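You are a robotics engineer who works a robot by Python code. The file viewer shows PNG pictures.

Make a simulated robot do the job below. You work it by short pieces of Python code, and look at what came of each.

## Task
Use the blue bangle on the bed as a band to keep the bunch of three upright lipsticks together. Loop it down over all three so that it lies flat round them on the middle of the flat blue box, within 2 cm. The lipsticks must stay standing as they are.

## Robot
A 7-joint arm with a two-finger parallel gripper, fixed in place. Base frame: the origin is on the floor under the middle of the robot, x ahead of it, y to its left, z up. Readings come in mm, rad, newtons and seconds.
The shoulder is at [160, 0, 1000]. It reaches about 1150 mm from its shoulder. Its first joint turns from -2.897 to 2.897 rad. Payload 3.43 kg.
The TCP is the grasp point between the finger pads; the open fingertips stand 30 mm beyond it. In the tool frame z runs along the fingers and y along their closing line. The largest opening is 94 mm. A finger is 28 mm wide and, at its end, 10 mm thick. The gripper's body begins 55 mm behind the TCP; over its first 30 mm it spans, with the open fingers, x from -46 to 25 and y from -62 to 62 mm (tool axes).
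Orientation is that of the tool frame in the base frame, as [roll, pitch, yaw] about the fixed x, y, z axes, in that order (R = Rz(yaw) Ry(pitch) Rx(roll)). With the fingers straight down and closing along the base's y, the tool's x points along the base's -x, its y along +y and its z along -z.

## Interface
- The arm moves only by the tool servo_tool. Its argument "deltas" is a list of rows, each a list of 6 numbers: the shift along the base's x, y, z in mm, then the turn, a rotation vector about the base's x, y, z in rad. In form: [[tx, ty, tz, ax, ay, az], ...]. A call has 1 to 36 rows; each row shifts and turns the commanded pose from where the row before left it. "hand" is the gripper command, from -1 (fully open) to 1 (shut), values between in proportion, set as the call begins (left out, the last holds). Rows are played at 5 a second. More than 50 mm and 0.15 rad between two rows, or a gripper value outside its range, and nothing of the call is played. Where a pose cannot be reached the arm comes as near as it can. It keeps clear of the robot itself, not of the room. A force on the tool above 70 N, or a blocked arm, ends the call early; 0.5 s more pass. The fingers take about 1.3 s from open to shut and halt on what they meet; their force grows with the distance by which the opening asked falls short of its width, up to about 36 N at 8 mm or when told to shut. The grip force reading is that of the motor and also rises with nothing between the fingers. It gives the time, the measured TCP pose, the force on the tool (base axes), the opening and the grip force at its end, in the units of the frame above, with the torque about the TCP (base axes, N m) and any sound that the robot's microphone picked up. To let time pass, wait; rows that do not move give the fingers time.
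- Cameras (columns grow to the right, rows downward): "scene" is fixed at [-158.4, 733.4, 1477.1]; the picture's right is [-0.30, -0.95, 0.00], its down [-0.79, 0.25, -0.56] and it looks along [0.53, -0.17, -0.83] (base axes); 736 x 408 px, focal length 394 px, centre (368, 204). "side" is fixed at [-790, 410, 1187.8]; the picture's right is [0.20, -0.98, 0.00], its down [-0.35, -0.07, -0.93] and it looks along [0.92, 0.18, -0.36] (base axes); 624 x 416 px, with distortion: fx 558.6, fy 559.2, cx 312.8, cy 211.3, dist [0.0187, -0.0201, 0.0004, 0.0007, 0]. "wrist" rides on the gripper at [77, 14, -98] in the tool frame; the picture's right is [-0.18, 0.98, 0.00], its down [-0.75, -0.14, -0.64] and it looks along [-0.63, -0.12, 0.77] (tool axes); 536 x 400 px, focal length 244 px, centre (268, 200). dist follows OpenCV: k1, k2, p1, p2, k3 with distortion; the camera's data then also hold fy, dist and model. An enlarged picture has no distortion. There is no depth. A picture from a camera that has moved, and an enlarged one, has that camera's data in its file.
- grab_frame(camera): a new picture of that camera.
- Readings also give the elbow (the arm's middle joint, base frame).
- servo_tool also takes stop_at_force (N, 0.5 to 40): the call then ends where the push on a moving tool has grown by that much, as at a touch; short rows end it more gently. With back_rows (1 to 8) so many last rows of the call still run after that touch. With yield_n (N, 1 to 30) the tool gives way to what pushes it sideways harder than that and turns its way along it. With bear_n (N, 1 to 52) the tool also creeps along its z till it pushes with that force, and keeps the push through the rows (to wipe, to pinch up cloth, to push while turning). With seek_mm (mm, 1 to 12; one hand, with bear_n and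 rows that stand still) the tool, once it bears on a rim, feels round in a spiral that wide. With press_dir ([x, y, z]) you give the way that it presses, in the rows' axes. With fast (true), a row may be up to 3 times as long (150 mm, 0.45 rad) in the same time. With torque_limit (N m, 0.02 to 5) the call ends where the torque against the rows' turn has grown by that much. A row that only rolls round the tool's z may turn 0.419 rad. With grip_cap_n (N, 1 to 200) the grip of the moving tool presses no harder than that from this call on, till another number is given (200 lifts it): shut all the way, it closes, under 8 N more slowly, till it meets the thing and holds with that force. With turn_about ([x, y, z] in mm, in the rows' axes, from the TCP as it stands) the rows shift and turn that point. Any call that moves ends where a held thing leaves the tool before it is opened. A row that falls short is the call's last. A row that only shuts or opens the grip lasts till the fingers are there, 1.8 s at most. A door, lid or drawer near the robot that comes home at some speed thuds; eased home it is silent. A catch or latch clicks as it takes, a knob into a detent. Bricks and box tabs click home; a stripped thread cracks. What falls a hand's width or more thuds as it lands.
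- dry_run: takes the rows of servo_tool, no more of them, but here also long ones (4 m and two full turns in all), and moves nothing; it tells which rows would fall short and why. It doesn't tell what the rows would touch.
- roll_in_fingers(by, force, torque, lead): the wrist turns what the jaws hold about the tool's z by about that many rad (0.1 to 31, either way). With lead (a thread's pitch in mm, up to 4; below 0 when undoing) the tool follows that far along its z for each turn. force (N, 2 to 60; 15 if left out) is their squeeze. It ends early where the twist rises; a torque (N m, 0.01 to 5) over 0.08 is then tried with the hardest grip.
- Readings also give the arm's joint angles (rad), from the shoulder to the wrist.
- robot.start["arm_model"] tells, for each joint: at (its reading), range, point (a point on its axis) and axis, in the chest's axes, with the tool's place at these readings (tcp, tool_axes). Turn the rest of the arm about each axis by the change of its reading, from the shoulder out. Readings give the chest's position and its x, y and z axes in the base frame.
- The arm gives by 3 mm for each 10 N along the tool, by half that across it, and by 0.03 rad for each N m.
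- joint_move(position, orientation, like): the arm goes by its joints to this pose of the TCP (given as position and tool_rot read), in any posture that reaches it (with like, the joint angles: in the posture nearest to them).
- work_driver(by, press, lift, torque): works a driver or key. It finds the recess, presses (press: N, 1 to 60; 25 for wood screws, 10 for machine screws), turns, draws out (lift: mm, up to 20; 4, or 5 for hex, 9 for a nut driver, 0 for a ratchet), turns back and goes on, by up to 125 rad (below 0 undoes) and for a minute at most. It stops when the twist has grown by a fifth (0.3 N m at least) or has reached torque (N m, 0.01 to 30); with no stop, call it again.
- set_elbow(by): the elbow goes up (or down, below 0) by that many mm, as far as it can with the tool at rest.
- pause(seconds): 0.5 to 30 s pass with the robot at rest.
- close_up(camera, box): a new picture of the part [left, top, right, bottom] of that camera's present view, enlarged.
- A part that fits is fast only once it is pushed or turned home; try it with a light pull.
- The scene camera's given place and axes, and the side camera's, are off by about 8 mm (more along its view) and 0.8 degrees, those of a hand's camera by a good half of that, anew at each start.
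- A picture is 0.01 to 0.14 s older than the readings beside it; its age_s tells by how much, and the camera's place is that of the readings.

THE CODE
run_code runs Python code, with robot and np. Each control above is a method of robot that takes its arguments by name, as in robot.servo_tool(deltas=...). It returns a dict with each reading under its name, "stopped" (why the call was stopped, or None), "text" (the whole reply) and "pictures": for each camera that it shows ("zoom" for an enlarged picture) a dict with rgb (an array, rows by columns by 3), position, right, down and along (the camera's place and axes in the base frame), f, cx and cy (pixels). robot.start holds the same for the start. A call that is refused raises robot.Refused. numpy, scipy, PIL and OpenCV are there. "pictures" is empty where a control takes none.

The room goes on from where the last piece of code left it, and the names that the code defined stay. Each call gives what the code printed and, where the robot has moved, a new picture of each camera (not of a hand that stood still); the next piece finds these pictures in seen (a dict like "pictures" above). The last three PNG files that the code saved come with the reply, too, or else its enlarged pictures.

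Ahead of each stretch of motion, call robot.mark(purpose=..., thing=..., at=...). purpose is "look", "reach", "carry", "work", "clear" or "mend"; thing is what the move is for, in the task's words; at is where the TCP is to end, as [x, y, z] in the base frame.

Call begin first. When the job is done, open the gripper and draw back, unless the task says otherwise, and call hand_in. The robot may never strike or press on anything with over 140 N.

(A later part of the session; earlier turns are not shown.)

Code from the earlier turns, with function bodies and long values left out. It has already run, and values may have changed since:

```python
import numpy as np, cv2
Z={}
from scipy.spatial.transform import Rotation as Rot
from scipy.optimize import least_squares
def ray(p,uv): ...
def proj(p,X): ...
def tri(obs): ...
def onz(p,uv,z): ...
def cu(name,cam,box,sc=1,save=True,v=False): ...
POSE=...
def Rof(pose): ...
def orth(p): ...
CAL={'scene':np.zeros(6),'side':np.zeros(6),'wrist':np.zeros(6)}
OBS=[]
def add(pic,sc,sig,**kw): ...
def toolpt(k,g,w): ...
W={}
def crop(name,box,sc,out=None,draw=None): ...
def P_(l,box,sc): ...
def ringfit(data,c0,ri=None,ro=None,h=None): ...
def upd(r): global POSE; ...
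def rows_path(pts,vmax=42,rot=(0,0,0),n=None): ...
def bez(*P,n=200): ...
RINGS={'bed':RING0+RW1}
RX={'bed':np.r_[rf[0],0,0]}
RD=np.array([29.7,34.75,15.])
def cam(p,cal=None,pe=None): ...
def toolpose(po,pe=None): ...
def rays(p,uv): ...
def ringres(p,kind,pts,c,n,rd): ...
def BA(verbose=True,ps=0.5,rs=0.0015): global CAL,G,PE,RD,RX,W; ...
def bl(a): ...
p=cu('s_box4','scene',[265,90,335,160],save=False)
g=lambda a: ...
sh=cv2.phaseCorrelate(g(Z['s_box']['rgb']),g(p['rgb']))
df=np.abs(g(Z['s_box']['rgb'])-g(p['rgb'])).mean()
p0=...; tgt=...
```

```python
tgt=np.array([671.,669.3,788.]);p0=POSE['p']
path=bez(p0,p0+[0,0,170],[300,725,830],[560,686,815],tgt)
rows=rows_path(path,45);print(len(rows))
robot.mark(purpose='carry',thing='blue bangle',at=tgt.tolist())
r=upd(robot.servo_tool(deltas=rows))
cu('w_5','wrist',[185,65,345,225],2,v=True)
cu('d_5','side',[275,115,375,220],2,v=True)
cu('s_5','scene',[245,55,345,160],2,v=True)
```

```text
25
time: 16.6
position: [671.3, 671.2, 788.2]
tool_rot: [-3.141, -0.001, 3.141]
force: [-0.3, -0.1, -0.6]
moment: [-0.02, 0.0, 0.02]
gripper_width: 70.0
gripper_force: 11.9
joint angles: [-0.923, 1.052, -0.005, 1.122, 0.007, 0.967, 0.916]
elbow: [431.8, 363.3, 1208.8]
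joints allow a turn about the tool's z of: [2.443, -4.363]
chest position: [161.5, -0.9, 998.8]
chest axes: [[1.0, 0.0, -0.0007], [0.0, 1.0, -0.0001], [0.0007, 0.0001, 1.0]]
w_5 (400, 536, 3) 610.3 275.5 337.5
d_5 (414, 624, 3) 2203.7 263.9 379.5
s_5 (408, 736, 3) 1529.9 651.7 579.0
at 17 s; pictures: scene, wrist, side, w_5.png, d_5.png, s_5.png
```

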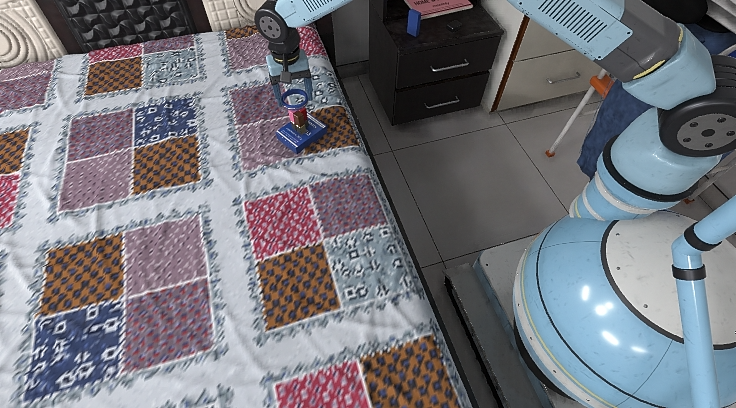

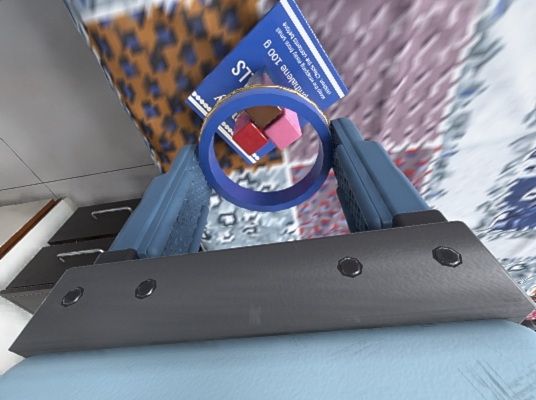

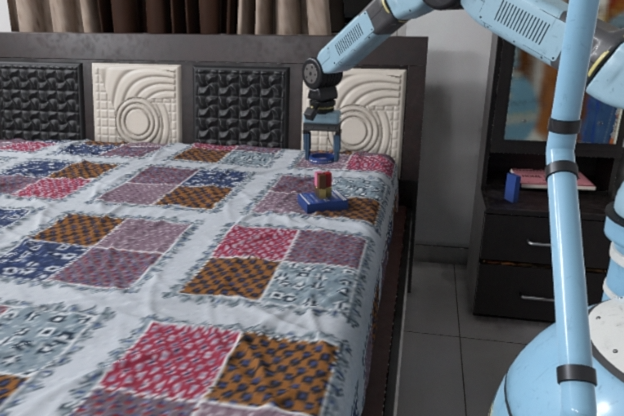

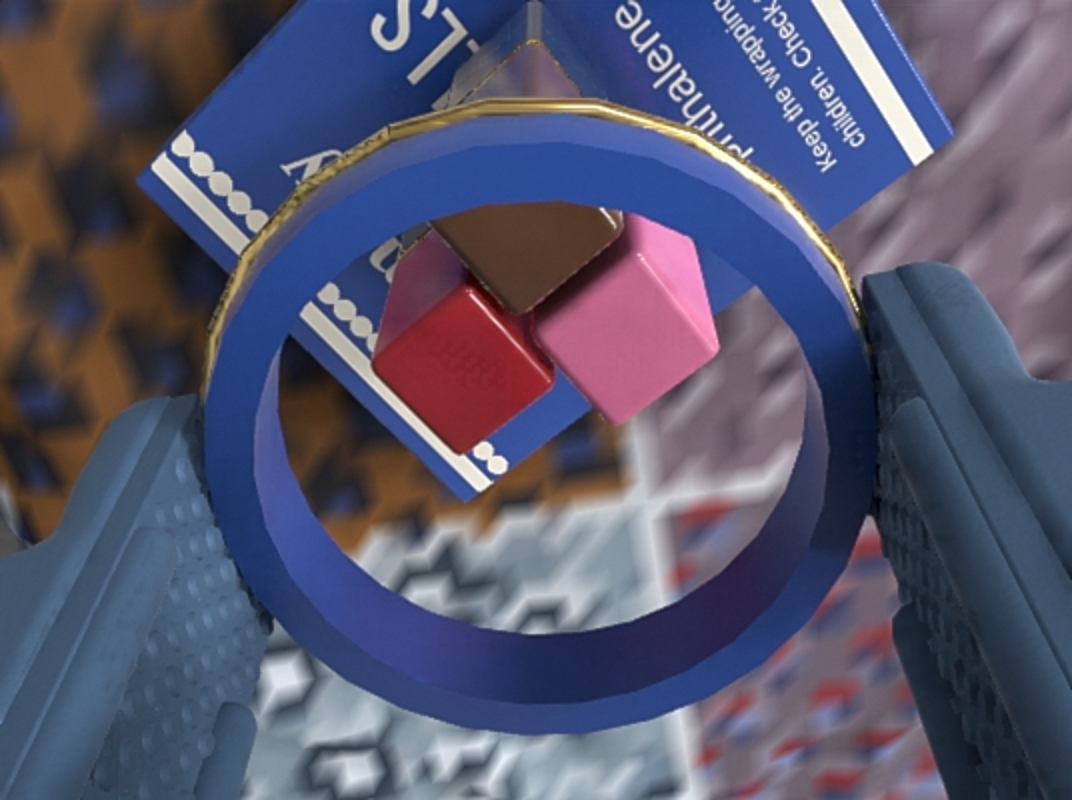

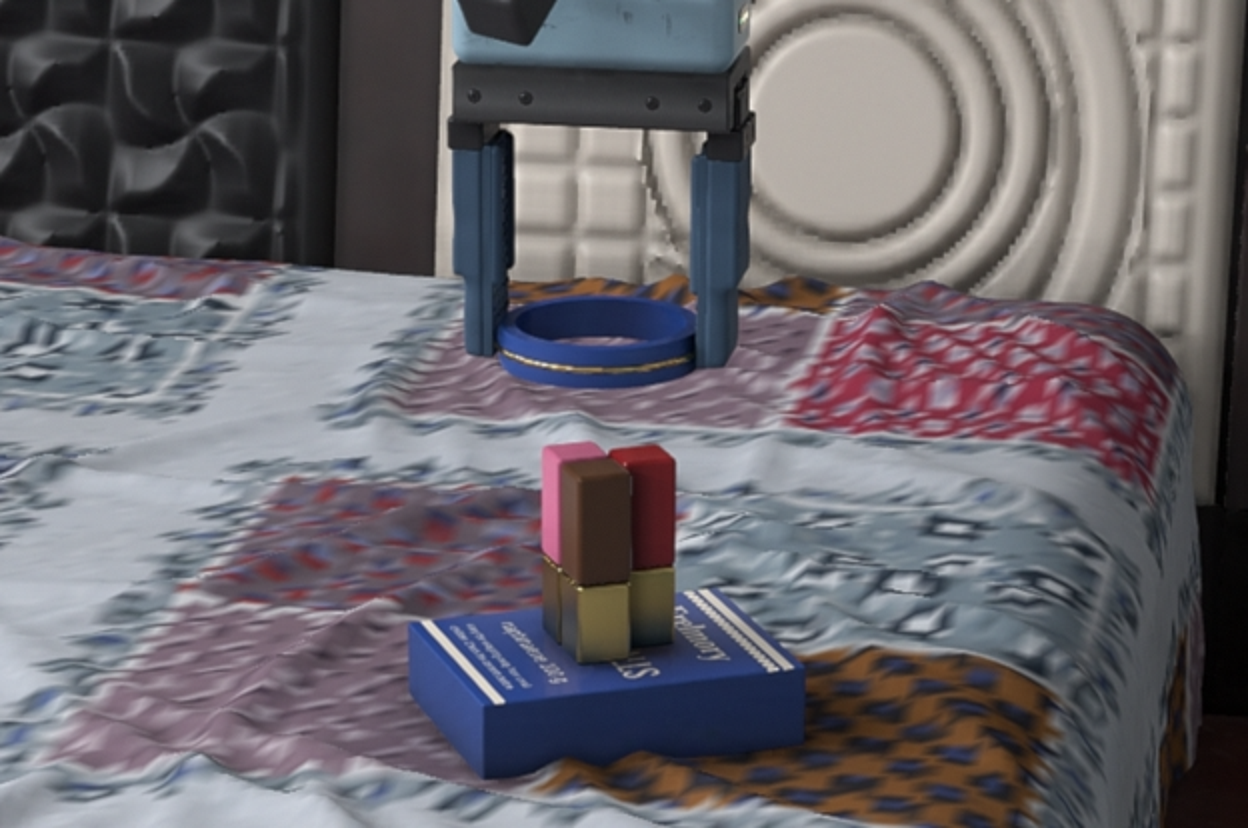

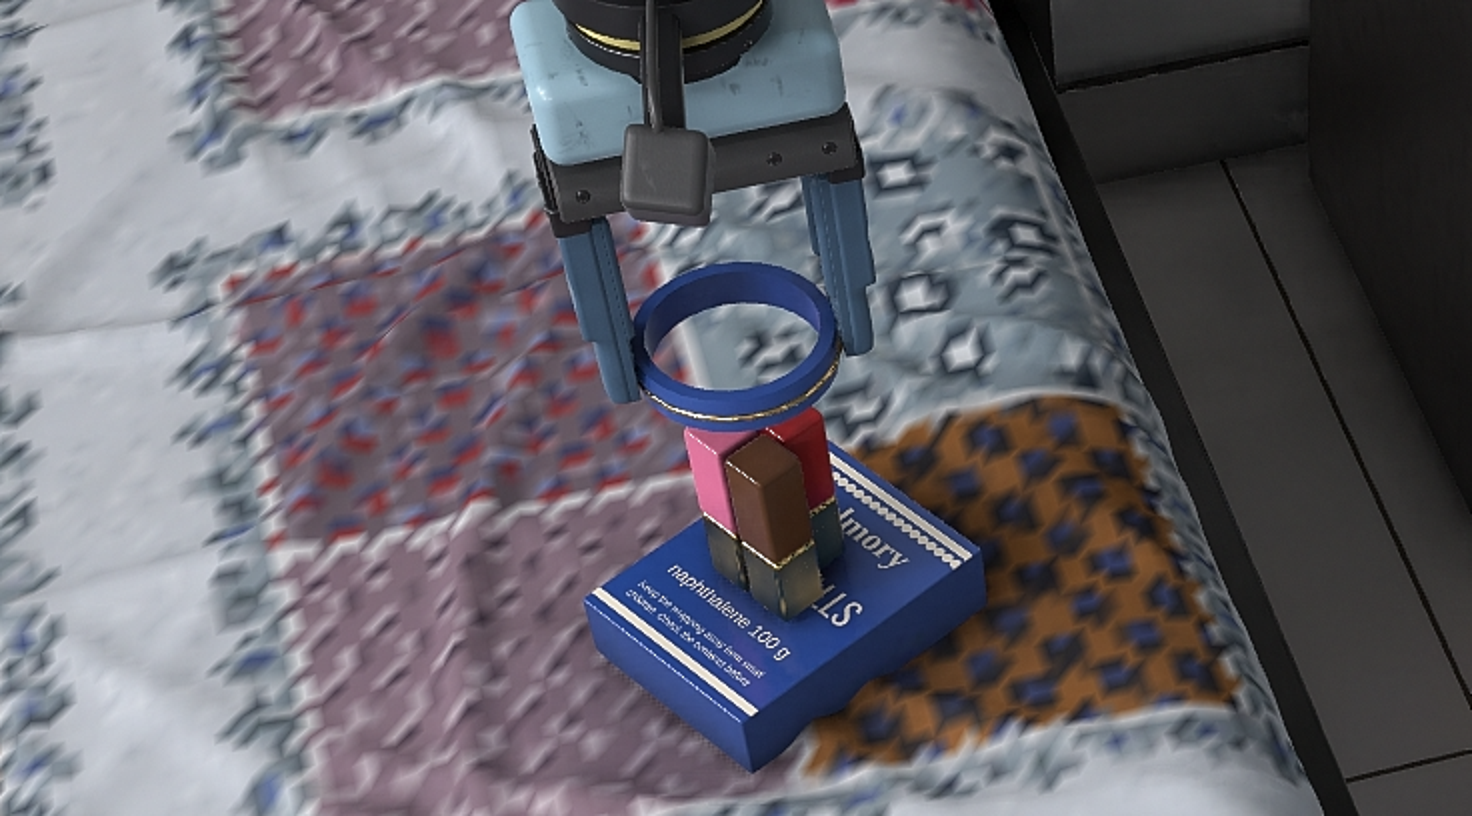

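```python
cu('w_5b','wrist',[175,0,355,175],2,v=True)
cu('d_5b','side',[288,118,358,187],2,v=True)
cu('s_5b','scene',[262,66,330,134],2,v=True)
```

```text
w_5b (400, 536, 3) 558.0 274.9 457.1
d_5b (414, 624, 3) 3352.3 250.6 559.2
s_5b (408, 736, 3) 2362.4 800.0 828.0
at 17 s; pictures: w_5b.png, d_5b.png, s_5b.png
```

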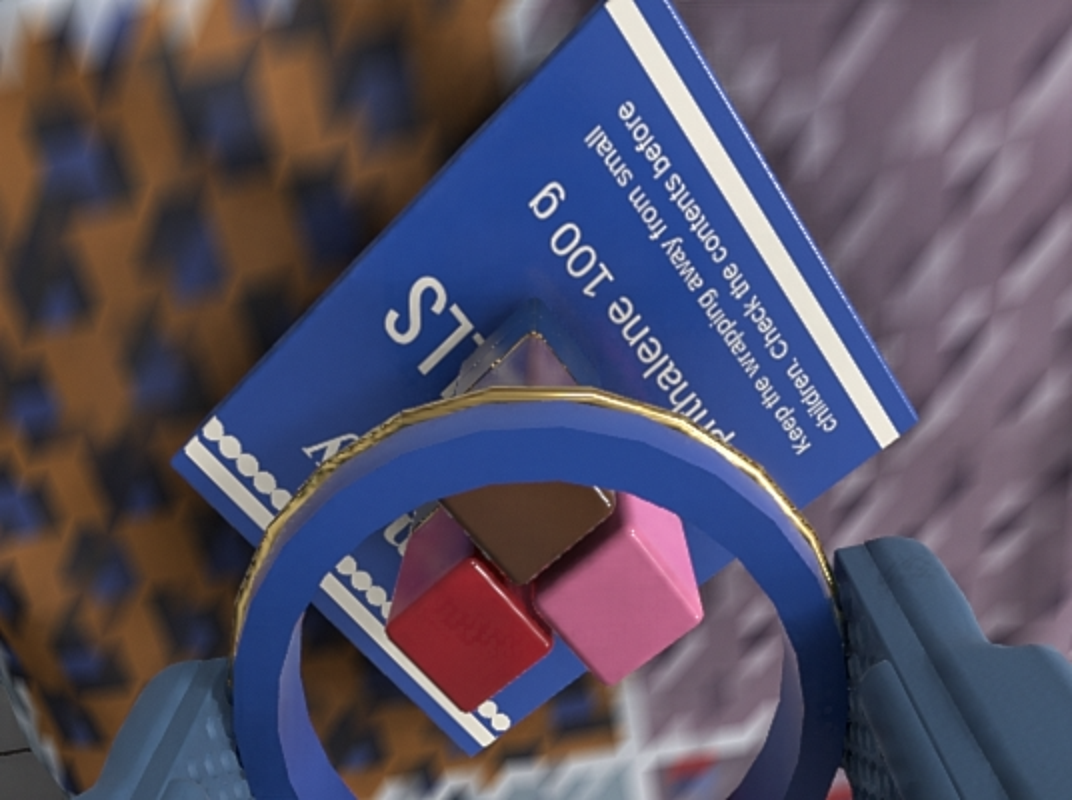

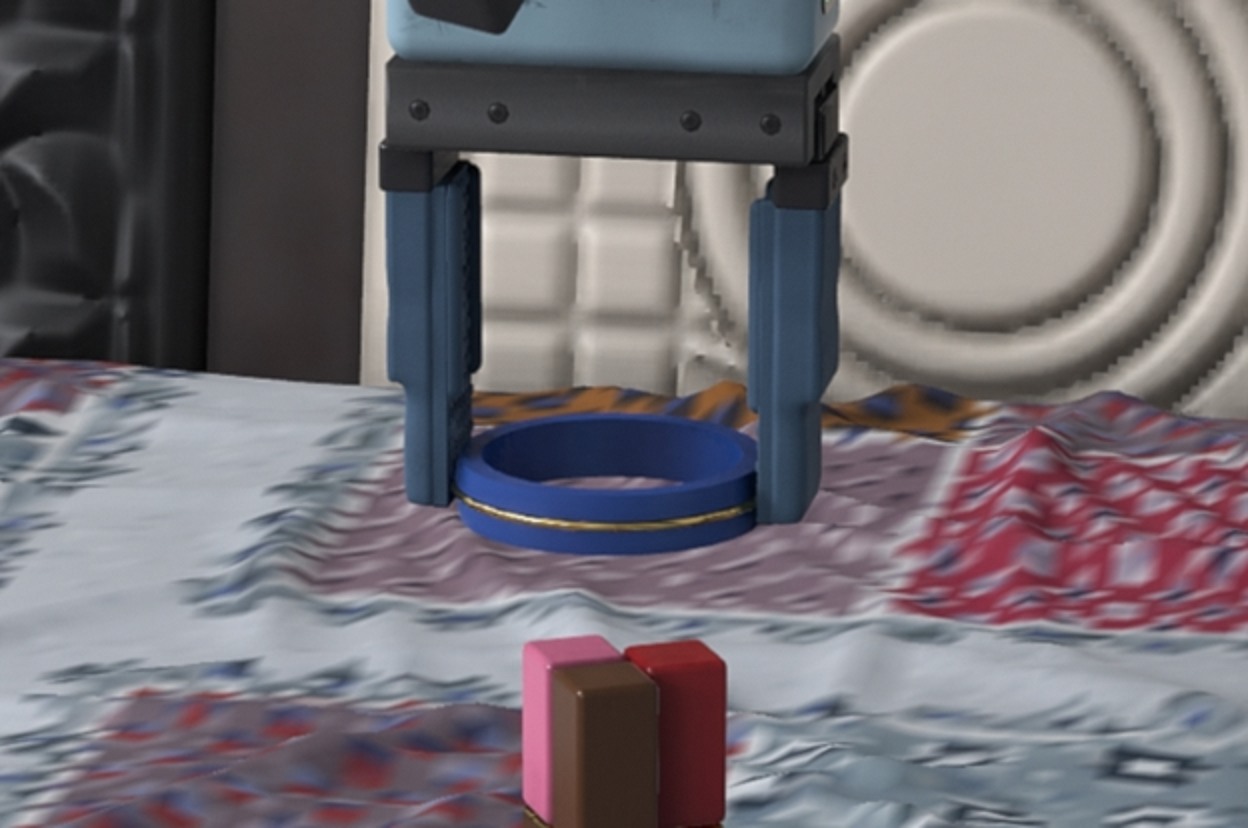

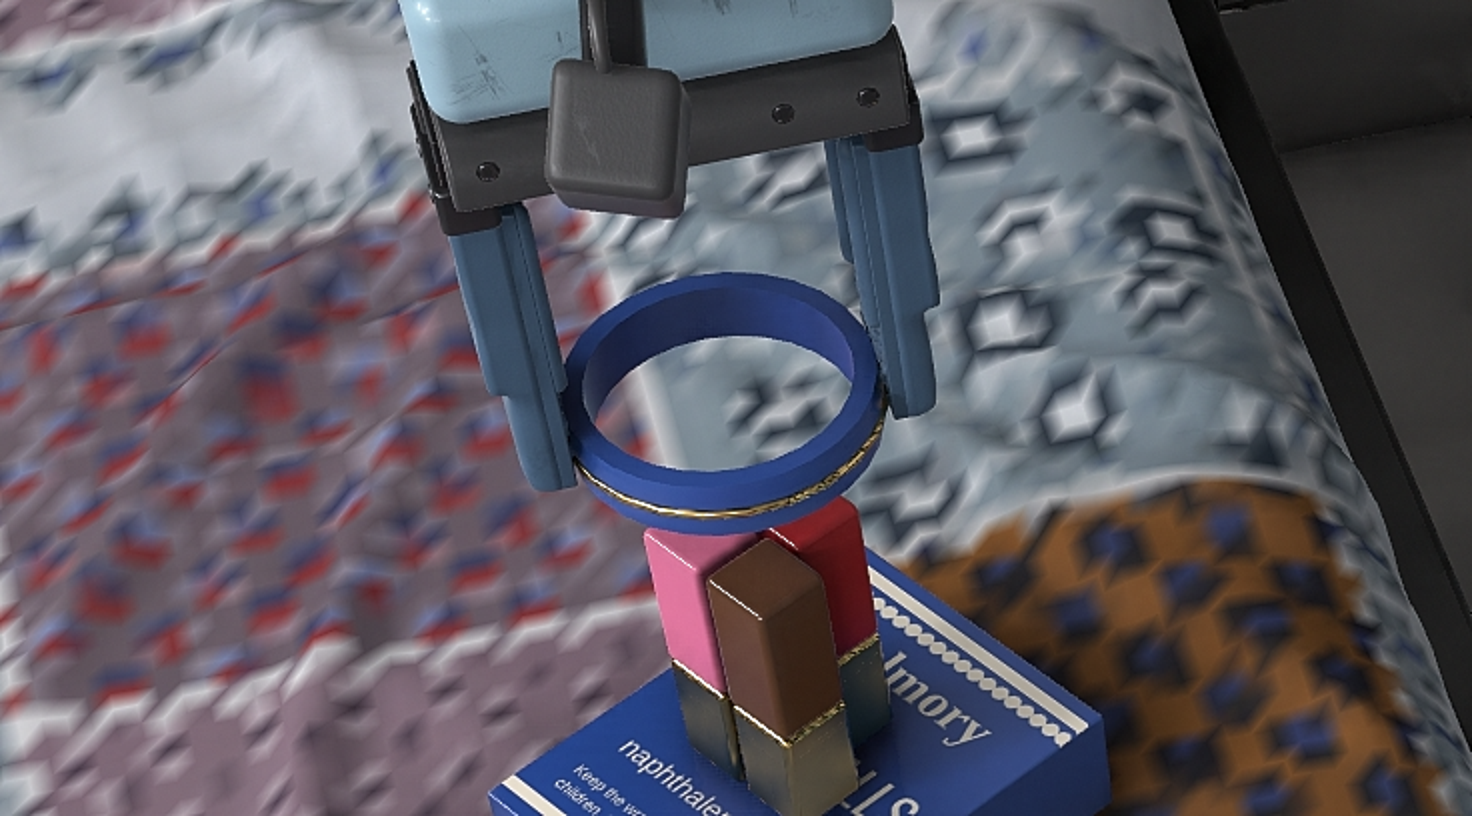

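```python
crop('s_box',(205,75,545,385),3)
crop('d_box',(145,65,475,340),3)
cu('w_5c','wrist',[222,62,312,162],2,v=True)
```

```text
w_5c (400, 536, 3) 976.4 272.0 552.0
at 17 s; pictures: s_box_c.png, d_box_c.png, w_5c.png
```

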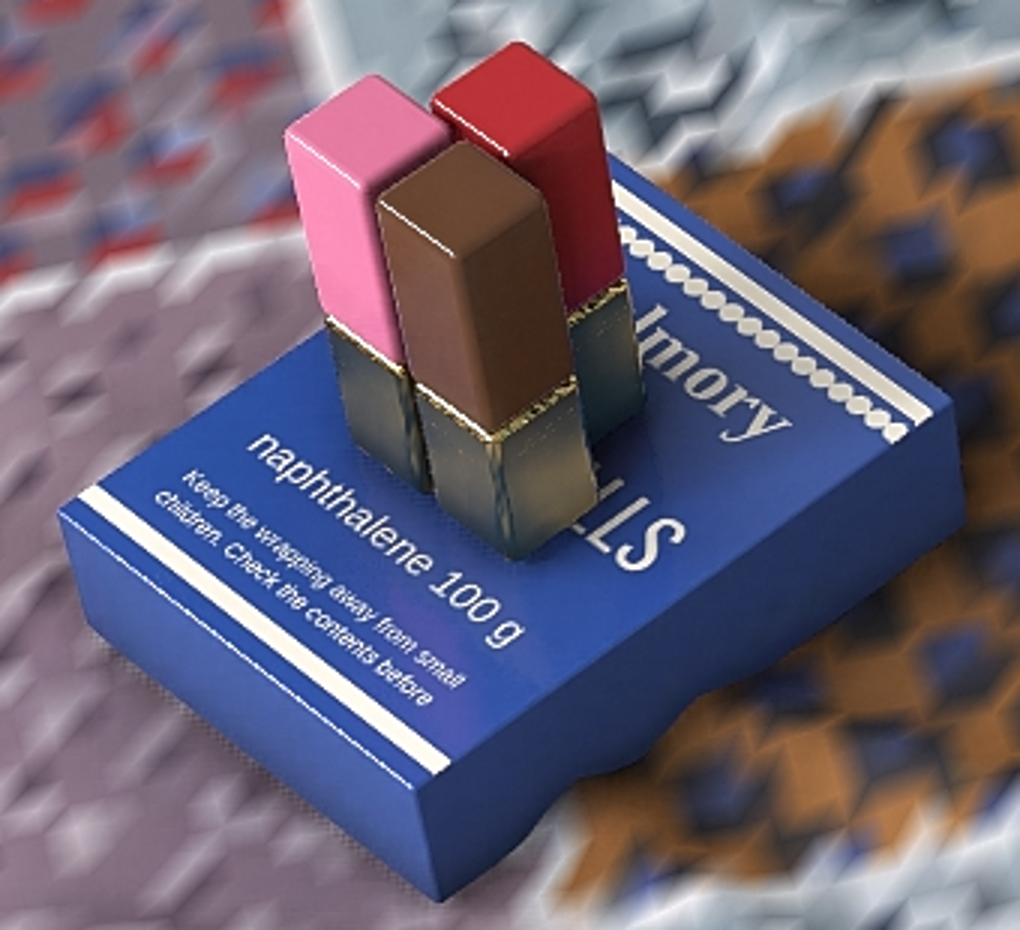

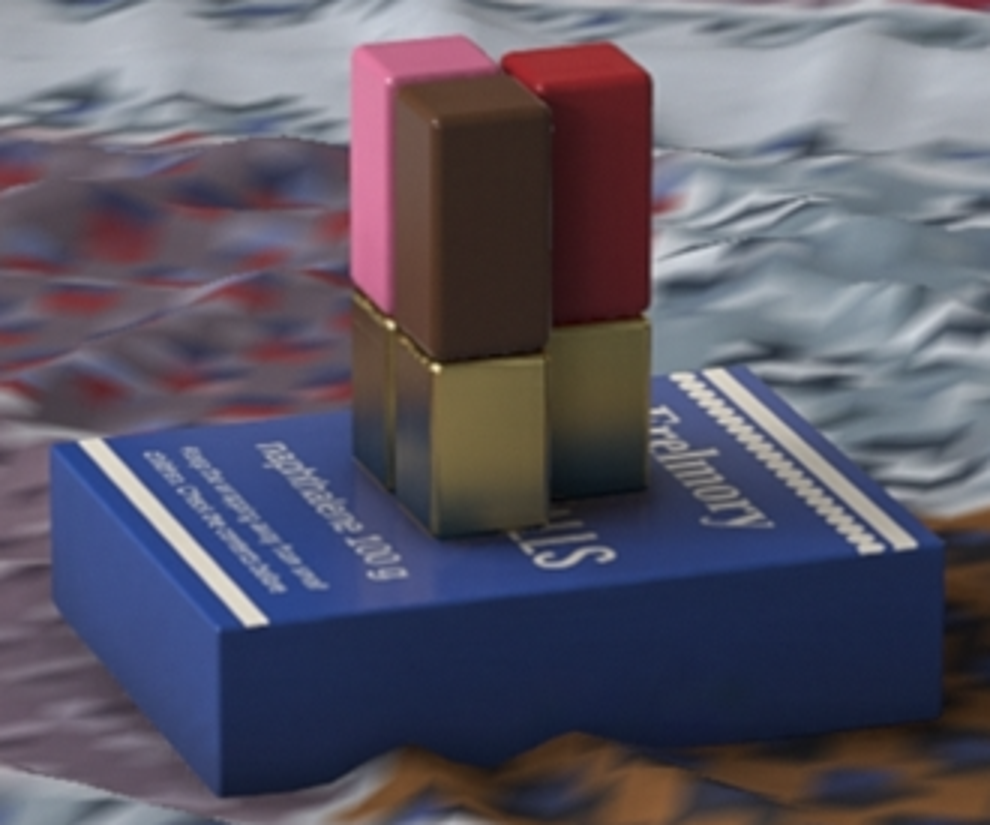

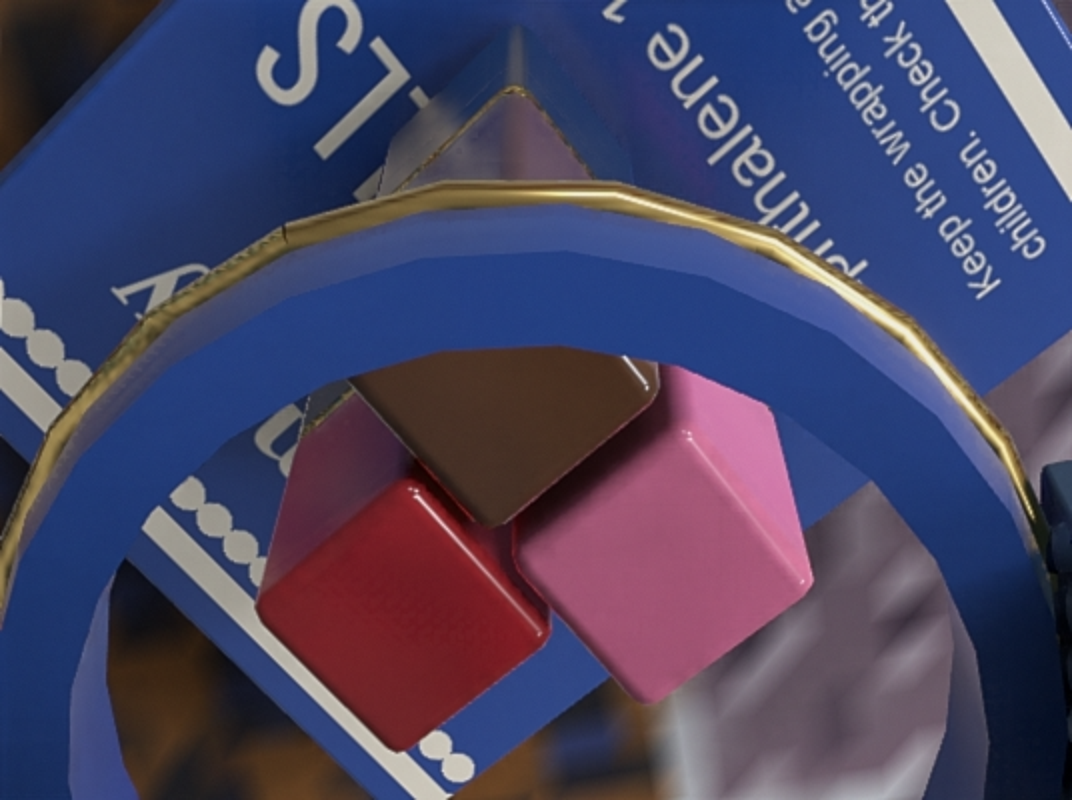

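```python
OBS[:]=[o for o in OBS if o[0] not in('s_box','d_box','w_box') and o[1] not in('cab','crutch')]
def addc(pic,org,sc,sig,**kw):
    for k,uv in kw.items(): OBS.append((pic,k,np.array(uv,float)/sc+org,sig))
addc('s_box',(205,75),3,.6,stL=(86,491),stN=(441,767),stR=(924,417),SS=(652,546),o2=(483,611))
addc('s_box',(205,75),3,1.,boxL=(57,511),boxN=(420,790),boxR=(951,399),bg=(495,439))
addc('d_box',(145,65),3,.6,stL=(91,440),stN=(256,624),stR=(905,547),stF=(712,370),SS=(574,558))
addc('d_box',(145,65),3,1.,boxL=(50,443),boxN=(220,630),boxR=(943,545),boxF=(745,366),bg=(438,367))
add('w_5b',2,.6,stL=(891,442),stR=(190,443),stF=(489,742),SS=(416,310),o2=(564,240))
add('w_5b',2,1.,boxL=(918,420),boxR=(170,463),boxF=(474,757),bg=(535,333))
add('w_box',1,1.,boxR=(287,203),boxF=(340,344),stR=(305,195),stF=(352,338))
add('d_5b',2,.6,S1=(419,110),S2=(498,113),S3=(690,121),S4=(770,124))
add('s_5b',2,.6,S1=(487,172),S3=(783,114),S4=(868,97))
RINGS['held5']=[('w_5','in',P_([(555,202),(640,213),(725,253),(788,312),(822,385),(828,465),(806,555),(755,625),(690,673),(615,699),(540,703),(460,688),(390,653),(320,600),(268,525),(254,440),(270,365),(310,298),(390,238),(470,207)],(0,0),2)),
('w_5','out',P_([(555,142),(650,156),(750,203),(822,275),(863,360),(872,480),(845,565),(785,645),(710,698),(620,729),(540,734),(440,718),(360,680),(280,620),(222,530),(205,430),(225,335),(275,255),(370,183),(470,146)],(0,0),2)),
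('w_5','inb',P_([(550,633),(620,626),(690,596),(755,542),(797,470),(807,400),(480,625),(410,601),(345,553),(298,490),(279,410)],(0,0),2)),
('s_5b','in',P_([(730,286),(790,297),(836,325),(853,370),(835,416),(780,456),(705,471),(640,459),(595,425),(583,385),(605,337),(660,299)],(0,0),2)),
('s_5b','out',P_([(730,272),(800,284),(855,320),(876,370),(853,424),(790,468),(705,487),(625,472),(574,430),(567,360),(595,320),(655,284)],(0,0),2)),
('s_5b','inb',P_([(740,335),(795,344),(840,372),(680,345),(630,372),(600,408)],(0,0),2)),
('d_5b','in',P_([(610,418),(690,425),(735,443),(742,458),(700,479),(610,487),(530,479),(485,459),(490,440),(540,423)],(0,0),2)),
('d_5b','out',P_([(610,412),(700,421),(520,420),(475,437),(745,434)],(0,0),2)),
('d_5b','outb',P_([(600,554),(680,550),(740,533),(530,548),(480,533)],(0,0),2))]
RX['held5']=np.r_[0,0,19,0,0.]
s=BA(ps=.7,rs=.003)
tp=toolpose(POSE);print('ring top world',tp[0]+tp[1]@RX['held5'][:3],'normal',np.degrees(tp[1]@-np.r_[RX['held5'][3:],1]))
B=np.array([W[k] for k in['stL','stN','stR','stF','SS','o2','boxL','boxN','boxR','boxF']]);cb=np.mean([W[k] for k in['boxL','boxN','boxR','boxF']],0)
pl=np.linalg.lstsq(np.c_[B[:,:2]-cb[:2],np.ones(len(B))],B[:,2],rcond=None)[0];print('box centre',cb,'slope deg',np.degrees(pl[:2]),pl[2])
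```

```text
scene [ 4.22  2.67 -8.49] [-0.3   0.11 -0.15]
side [5.27 2.87 3.41] [-0.51  0.11  0.16]
wrist [ 1.07  3.85 10.86] [-0.13 -0.19  0.  ]
G [ 24.07  39.44  21.69 -63.72  23.58  47.15 -55.11  13.63  30.01   0.65] RD [29.78 34.74 13.72] cost 229.94989564526057 503
ring bed [ 86.28 771.89 632.59] [-0.32  0.46]
ring bed2 [  9.26 765.32 632.56] [-0.11  0.3 ]
ring held5 [ 1.11 -1.22 19.48] [-0.   -0.17]
pose err 0 [-0.4   0.28  0.11] [ 0.03 -0.02  0.05]
pose err 1 [ 0.24  0.13 -0.44] [-0.51  0.1  -0.17]
pose err 2 [-0.04 -0.06  0.57] [-0.05 -0.03 -0.02]
pose err 5 [ 0.23 -0.24 -0.17] [ 0.44 -0.08  0.26]
SS [646.68 650.49 647.98]
bg [648.08 672.59 677.69]
boxF [742.75 639.24 647.94]
boxL [683.51 742.65 648.06]
boxN [604.1  698.   648.64]
boxR [664.48 594.85 647.72]
fl1 [1045.44  215.98   -0.27]
o2 [640.81 679.53 647.34]
stF [739.83 643.81 647.83]
stL [686.84 737.2  647.85]
stN [608.47 693.5  648.24]
stR [661.51 600.41 648.16]
res s_hand1 Tpn [ 3.87 -1.02]
res s_hand1 Tmn [3.28 0.16]
res d_5b S1 [-0.72 -1.54]
res d_5b S2 [-0.94 -1.12]
ring top world [670.43 669.87 768.54] normal [-0.02 -0.24 57.3 ]
box centre [673.71 668.69 648.09] slope deg [-0.15  0.04] 647.9600352881454
at 17 s; pictures: none, as the robot has not moved
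```

```python
for k in RINGS:
    for pic,kind,pts in RINGS[k]:
        c=RX[k][:3];n=np.r_[RX[k][3:],1.];n/=np.linalg.norm(n);t=toolpose(Z[pic]['pose'])
        if k.startswith('held'): c=t[0]+t[1]@c;n=t[1]@(-n)
        print(k,pic,kind,ringres(cam(pic),kind,pts,c,n,RD))
tp=toolpose(POSE)
for pic,d in {'d_5b':dict(Tpn=(448,505),Tmn=(757,524)),'s_5b':dict(Tpn=(576,486),Tmn=(891,419)),'w_5':dict(Tpn=(864,276),Tmn=(199,393))}.items():
    for k,uv in d.items(): print(pic,k,proj(cam(pic),tp[0]+tp[1]@toolpt(k,G,70))*2,uv)
for n in ['w_f0','w_ban1','w_ban2b','w_5']:
    p=Z[n];R=Rof(p['pose']);print(n,R.T@(p['position']-p['pose']['p']),np.degrees(Rot.from_matrix(R.T@orth(p)).as_rotvec()))
```

```text
bed s_ban in [ 0.07  0.07  0.05  0.01  0.02  0.07  0.47  0.09 -0.07 -0.3   0.14 -0.12  0.18  0.54  0.19 -0.09]
bed s_ban out [ 0.17  0.16  0.1   0.04  0.25  0.17  0.03  0.1  -0.07  0.39  0.47  0.32  0.16  0.35  0.13  0.18]
bed d_ban in [-0.09 -0.45 -0.27 -0.07 -0.11 -0.26  0.02  0.13 -0.33 -0.53  0.11  0.07  0.12 -0.2 ]
bed d_ban out [-0.01 -0.31 -0.16  0.09  0.1  -0.05  0.   -0.03 -0.11 -0.56  0.05  0.45 -0.23 -0.35]
bed w_ban1 in [-0.06  0.03  0.04 -0.04 -0.01  0.19  0.15  0.27  0.28 -0.05 -0.15  0.03  0.02 -0.01 -0.08  0.15  0.15  0.15]
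bed w_ban1 out [ 0.05 -0.04 -0.08  0.07 -0.05 -0.14 -0.16  0.2   0.14 -0.24 -0.16  0.19  0.06 -0.09 -0.12 -0.03  0.03  0.16]
bed2 s_ban2 in [-0.05  0.11  0.28 -0.13 -0.51 -0.32  0.06  0.02 -0.11 -0.18  0.23 -1.23 -0.21]
bed2 s_ban2 out [ 0.    0.14 -0.11 -0.13 -0.19  0.04  0.35 -0.07 -0.15 -0.27  0.47 -0.26 -0.07]
bed2 d_ban2 in [-0.08  0.26  0.01 -0.03 -0.19  0.06  0.04 -0.35 -0.09  0.2   0.11 -0.09]
bed2 d_ban2 out [-0.18 -0.29 -0.2   0.41  0.21  0.47  0.41 -0.37  0.07  0.05 -0.23  0.35]
bed2 w_ban2b in [-0.14 -0.03 -0.28  0.05 -0.05 -0.15 -0.09  0.02 -0.09  0.02  0.03  0.02 -0.05]
bed2 w_ban2b out [ 0.12  0.29  0.25  0.1   0.07  0.09 -0.05 -0.05 -0.06  0.09  0.09  0.12  0.15]
held5 w_5 in [-0.23  0.06  0.15  0.25 -0.06 -0.48 -0.21  0.05  0.44  0.4  -0.15 -0.73 -1.49 -0.91 -0.04  0.12  0.19  0.28 -0.02  0.04]
held5 w_5 out [-0.11 -0.03 -0.05 -0.34 -0.67 -0.74 -0.53 -0.15  0.21  0.34 -0.05 -0.28 -0.82 -0.26  0.04  0.04  0.06  0.08 -0.05  0.12]
held5 w_5 inb [-0.04  0.38  0.21  0.16  0.03 -0.42 -0.16  0.12  0.12  0.34 -0.05]
held5 s_5b in [ 0.44 -0.03  0.19 -0.18 -0.28 -0.03  0.18  0.22  0.13  0.05 -0.09  0.43]
held5 s_5b out [ 0.19 -0.26 -0.44 -0.06 -0.38 -0.44  0.25  0.23 -0.21 -0.09  0.2   0.64]
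held5 s_5b inb [ 0.12 -0.05 -0.33 -0.08 -0.3  -0.07]
held5 d_5b in [-0.22  0.16 -0.28  0.01 -0.69 -1.48 -0.87 -0.23  0.04  0.18]
held5 d_5b out [ 0.05 -0.58 -0.02 -0.78  0.02]
held5 d_5b outb [ 0.11  0.03 -0.86  0.78  0.5 ]
d_5b Tpn [442.94 502.75] (448, 505)
d_5b Tmn [751.79 521.08] (757, 524)
s_5b Tpn [572.63 484.98] (576, 486)
s_5b Tmn [889.07 419.88] (891, 419)
w_5 Tpn [880.97 270.85] (864, 276)
w_5 Tmn [208.97 390.29] (199, 393)
w_f0 [ 76.91  14.61 -97.68] [-28.89 -34.96  96.06]
w_ban1 [ 77.41  15.9  -96.91] [-29.03 -34.8   96.  ]
w_ban2b [ 76.51  14.7  -96.91] [-29.07 -34.84  96.08]
w_5 [ 76.9   12.7  -96.13] [-29.09 -34.82  95.99]
at 17 s; pictures: none, as the robot has not moved
```

```python
p=Z['w_f0'];R=Rof(p['pose']);MT=R.T@orth(p);PT=R.T@(p['position']-p['pose']['p'])
def cam(p,cal=None,pe=None):
    if isinstance(p,str):p=Z[p]
    c=(cal or CAL)[p['cam']]
    if p['cam']=='wrist':
        t,R=toolpose(p['pose'],pe);M=R@MT;pos=t+R@PT
    else:
        if '_M' not in p: p['_M']=orth(p)
        M=p['_M'];pos=p['position']
    M2=M@Rot.from_rotvec(c[3:]).as_matrix()
    return dict(position=pos+M@c[:3],right=M2[:,0],down=M2[:,1],along=M2[:,2],f=p['f'],cx=p['cx'],cy=p['cy'])
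add('d_5b',2,1.5,Tpn=(448,505),Tmn=(757,524));add('s_5b',2,1.5,Tpn=(576,486),Tmn=(891,419));add('w_5',2,2,Tpn=(864,276),Tmn=(199,393))
s=BA(ps=1.,rs=.003)
tp=toolpose(POSE);print('ring top world',tp[0]+tp[1]@RX['held5'][:3],'normal',np.degrees(tp[1]@-np.r_[RX['held5'][3:],1]))
B=np.array([W[k] for k in['stL','stN','stR','stF','SS','o2','boxL','boxN','boxR','boxF']]);cb=np.mean([W[k] for k in['boxL','boxN','boxR','boxF']],0)
pl=np.linalg.lstsq(np.c_[B[:,:2]-cb[:2],np.ones(len(B))],B[:,2],rcond=None)[0];print('box centre',cb,'slope deg',np.degrees(pl[:2]),pl[2])
```

```text
scene [ 4.7   2.29 -8.88] [-0.32  0.09 -0.23]
side [6.52 4.18 4.05] [-0.43  0.04  0.16]
wrist [ 0.58  4.1  10.77] [0.19 0.08 0.  ]
G [ 24.2   39.35  21.6  -63.83  23.67  47.05 -55.13  13.55  30.01   0.65] RD [29.81 34.77 13.78] cost 188.8558745209083 515
ring bed [ 85.79 771.45 633.08] [-0.17  0.27]
ring bed2 [  8.79 764.83 633.03] [-0.07  0.33]
ring held5 [ 1.51  0.15 18.68] [-0.1   0.21]
pose err 0 [-0.06  0.61  0.25] [-0.02 -0.03  0.02]
pose err 1 [ 0.01  0.45 -0.4 ] [-0.02  0.12  0.05]
pose err 2 [ 0.44 -0.06  0.36] [ 0.01 -0.07 -0.02]
pose err 5 [-0.29 -0.76 -0.12] [-0.01  0.07 -0.04]
SS [644.48 650.79 649.63]
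bg [646.24 672.97 679.06]
boxF [739.78 639.37 649.77]
boxL [681.55 742.81 649.48]
boxN [603.04 698.33 649.62]
boxR [662.08 595.19 649.55]
fl1 [1041.99  219.49    0.11]
o2 [638.56 679.91 649.5 ]
stF [736.94 643.92 649.64]
stL [684.85 737.37 649.29]
stN [607.41 693.85 649.22]
stR [659.12 600.76 649.99]
ring top world [669.46 670.58 769.4 ] normal [ 0.02 -0.17 57.3 ]
box centre [671.61 668.93 649.61] slope deg [ 0.05 -0.16] 649.5716939223182
at 17 s; pictures: none, as the robot has not moved
```

```python
SIL=[('s_box',1,P_([(99,218),(170,165),(244,123),(310,162),(130,370),(160,505),(185,620),(207,725)],(280,75),5)),
('s_box',2,P_([(344,165),(415,112),(487,69),(555,108),(618,158),(641,300),(664,450),(686,580),(700,670)],(280,75),5)),
('s_box',0,P_([(253,335),(325,277),(398,236),(465,274),(533,330),(560,490),(582,615),(608,760),(283,500),(312,630)],(280,75),5)),
('d_box',1,P_([(111,100),(111,300),(111,460),(113,700),(200,66),(290,59),(330,86)],(240,65),5)),
('d_box',2,P_([(450,78),(535,70),(580,100),(611,135),(610,300),(608,500),(607,780)],(240,65),5)),
('d_box',0,P_([(186,170),(186,400),(186,750),(444,200),(442,400),(440,800),(280,131),(400,150)],(240,65),5)),
('w_5c',1,P_([(812,580),(792,485),(772,410),(735,648),(650,704),(580,640),(520,575)],(0,0),2)),
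('w_5c',2,P_([(256,606),(325,686),(398,751),(475,696),(549,635),(280,515),(300,440)],(0,0),2)),
('w_5c',0,P_([(495,526),(575,468),(655,400),(425,458),(360,390)],(0,0),2))]
ZB=649.6
def sdf(X,x,i):
    c=x[3*i:3*i+2];a=x[3*i+2];h,zt,rr=x[9:12]
    d=X[...,:2]-c;u=d[...,0]*np.cos(a)+d[...,1]*np.sin(a);v=-d[...,0]*np.sin(a)+d[...,1]*np.cos(a)
    q=np.stack([abs(u)-h+rr,abs(v)-h+rr,abs(X[...,2]-(zt+ZB)/2)-(zt-ZB)/2+rr],-1)
    return np.linalg.norm(np.maximum(q,0),axis=-1)+np.minimum(q.max(-1),0)-rr
def lres(x,S):
    r=[]
    for pic,i,pts in S:
        o,d=rays(cam(pic),pts);d=d/np.linalg.norm(d,axis=1)[:,None]
        t=(d@(np.array([671,669,690])-o))[:,None]+np.linspace(-70,70,1401)
        r+=list(sdf(o+t[...,None]*d[:,None],x,i).min(1))
    return np.array(r)
from scipy.optimize import minimize
def encl(x):
    h,zt,rr=x[9:12];C=[]
    for i in range(3):
        a=x[3*i+2];R=np.array([[np.cos(a),-np.sin(a)],[np.sin(a),np.cos(a)]])
        C+=[x[3*i:3*i+2]+R@np.array([u,v])*(h-rr) for u in(-1,1) for v in(-1,1)]
    C=np.array(C);m=minimize(lambda c:np.linalg.norm(C-c,axis=1).max(),C.mean(0),method='Nelder-Mead');return m.x,m.fun+rr,m.fun+rr*1.414
x0=np.array([656,669.5,.51,676,680.7,.51,678,657,.51,10.3,722,1.5])
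for S in (SIL[:6],SIL):
    f=least_squares(lres,x0,args=(S,),loss='soft_l1',f_scale=.3);LX=f.x
    print(LX,np.sqrt(np.mean(f.fun**2)),encl(LX))
print(f.fun)
```

```text
[659.58 669.81   0.5  678.98 680.76   0.49 679.48 657.03   0.45  10.05 719.6    2.58] 0.11653405485568442 (array([672.53, 669.6 ]), np.float64(25.892028080529546), np.float64(26.959533677374086))
[659.   669.8    0.52 678.43 680.62   0.53 678.85 656.94   0.46   9.8  719.69   1.82] 0.15382174708534288 (array([671.85, 669.51]), np.float64(25.783409708755734), np.float64(26.53646946322583))
[ 0.25  0.31 -0.08  0.14  0.06  0.02  0.04  0.14  0.08  0.14  0.08  0.24  0.33 -0.02 -0.23 -0.22 -0.33  0.05  0.3  -0.12  0.27  0.18  0.01 -0.03 -0.03  0.22
  0.03  0.    0.02  0.04 -0.12 -0.06 -0.27 -0.14 -0.04  0.04 -0.11 -0.07 -0.03 -0.02  0.16 -0.09 -0.1  -0.11  0.12  0.05  0.1   0.06 -0.29 -0.16  0.02 -0.14
 -0.07 -0.22  0.12  0.12  0.2   0.02 -0.06 -0.3  -0.1   0.06  0.01 -0.18  0.08  0.01 -0.3  -0.1 ]
at 17 s; pictures: none, as the robot has not moved
```

```python
p0=POSE['p'];tgt=p0+[2.4,-1.1,-30.5]
robot.mark(purpose='carry',thing='blue bangle',at=tgt.tolist())
r=upd(robot.servo_tool(deltas=rows_path(bez(p0,tgt+[0,0,18],tgt),n=6)))
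cu('w_6','wrist',[185,65,345,225],2,v=True)
cu('d_6','side',[288,130,358,199],2,v=True)
cu('s_6','scene',[264,72,332,140],2,v=True)
```

```text
time: 18.2
position: [673.9, 669.0, 756.8]
tool_rot: [-3.141, 0.0, 3.141]
force: [-0.2, 0.3, -0.4]
moment: [-0.01, 0.02, 0.01]
gripper_width: 70.0
gripper_force: 11.6
joint angles: [-0.92, 1.091, -0.005, 1.117, 0.007, 0.934, 0.913]
elbow: [439.3, 366.8, 1190.8]
joints allow a turn about the tool's z of: [2.443, -4.363]
chest position: [161.5, -0.9, 998.8]
chest axes: [[1.0, 0.0, -0.0007], [0.0, 1.0, -0.0001], [0.0007, 0.0001, 1.0]]
w_6 (400, 536, 3) 610.3 275.5 337.5
d_6 (414, 624, 3) 3356.3 250.6 487.6
s_6 (408, 736, 3) 2362.4 788.0 792.0
at 18 s; pictures: scene, wrist, side, w_6.png, d_6.png, s_6.png
```

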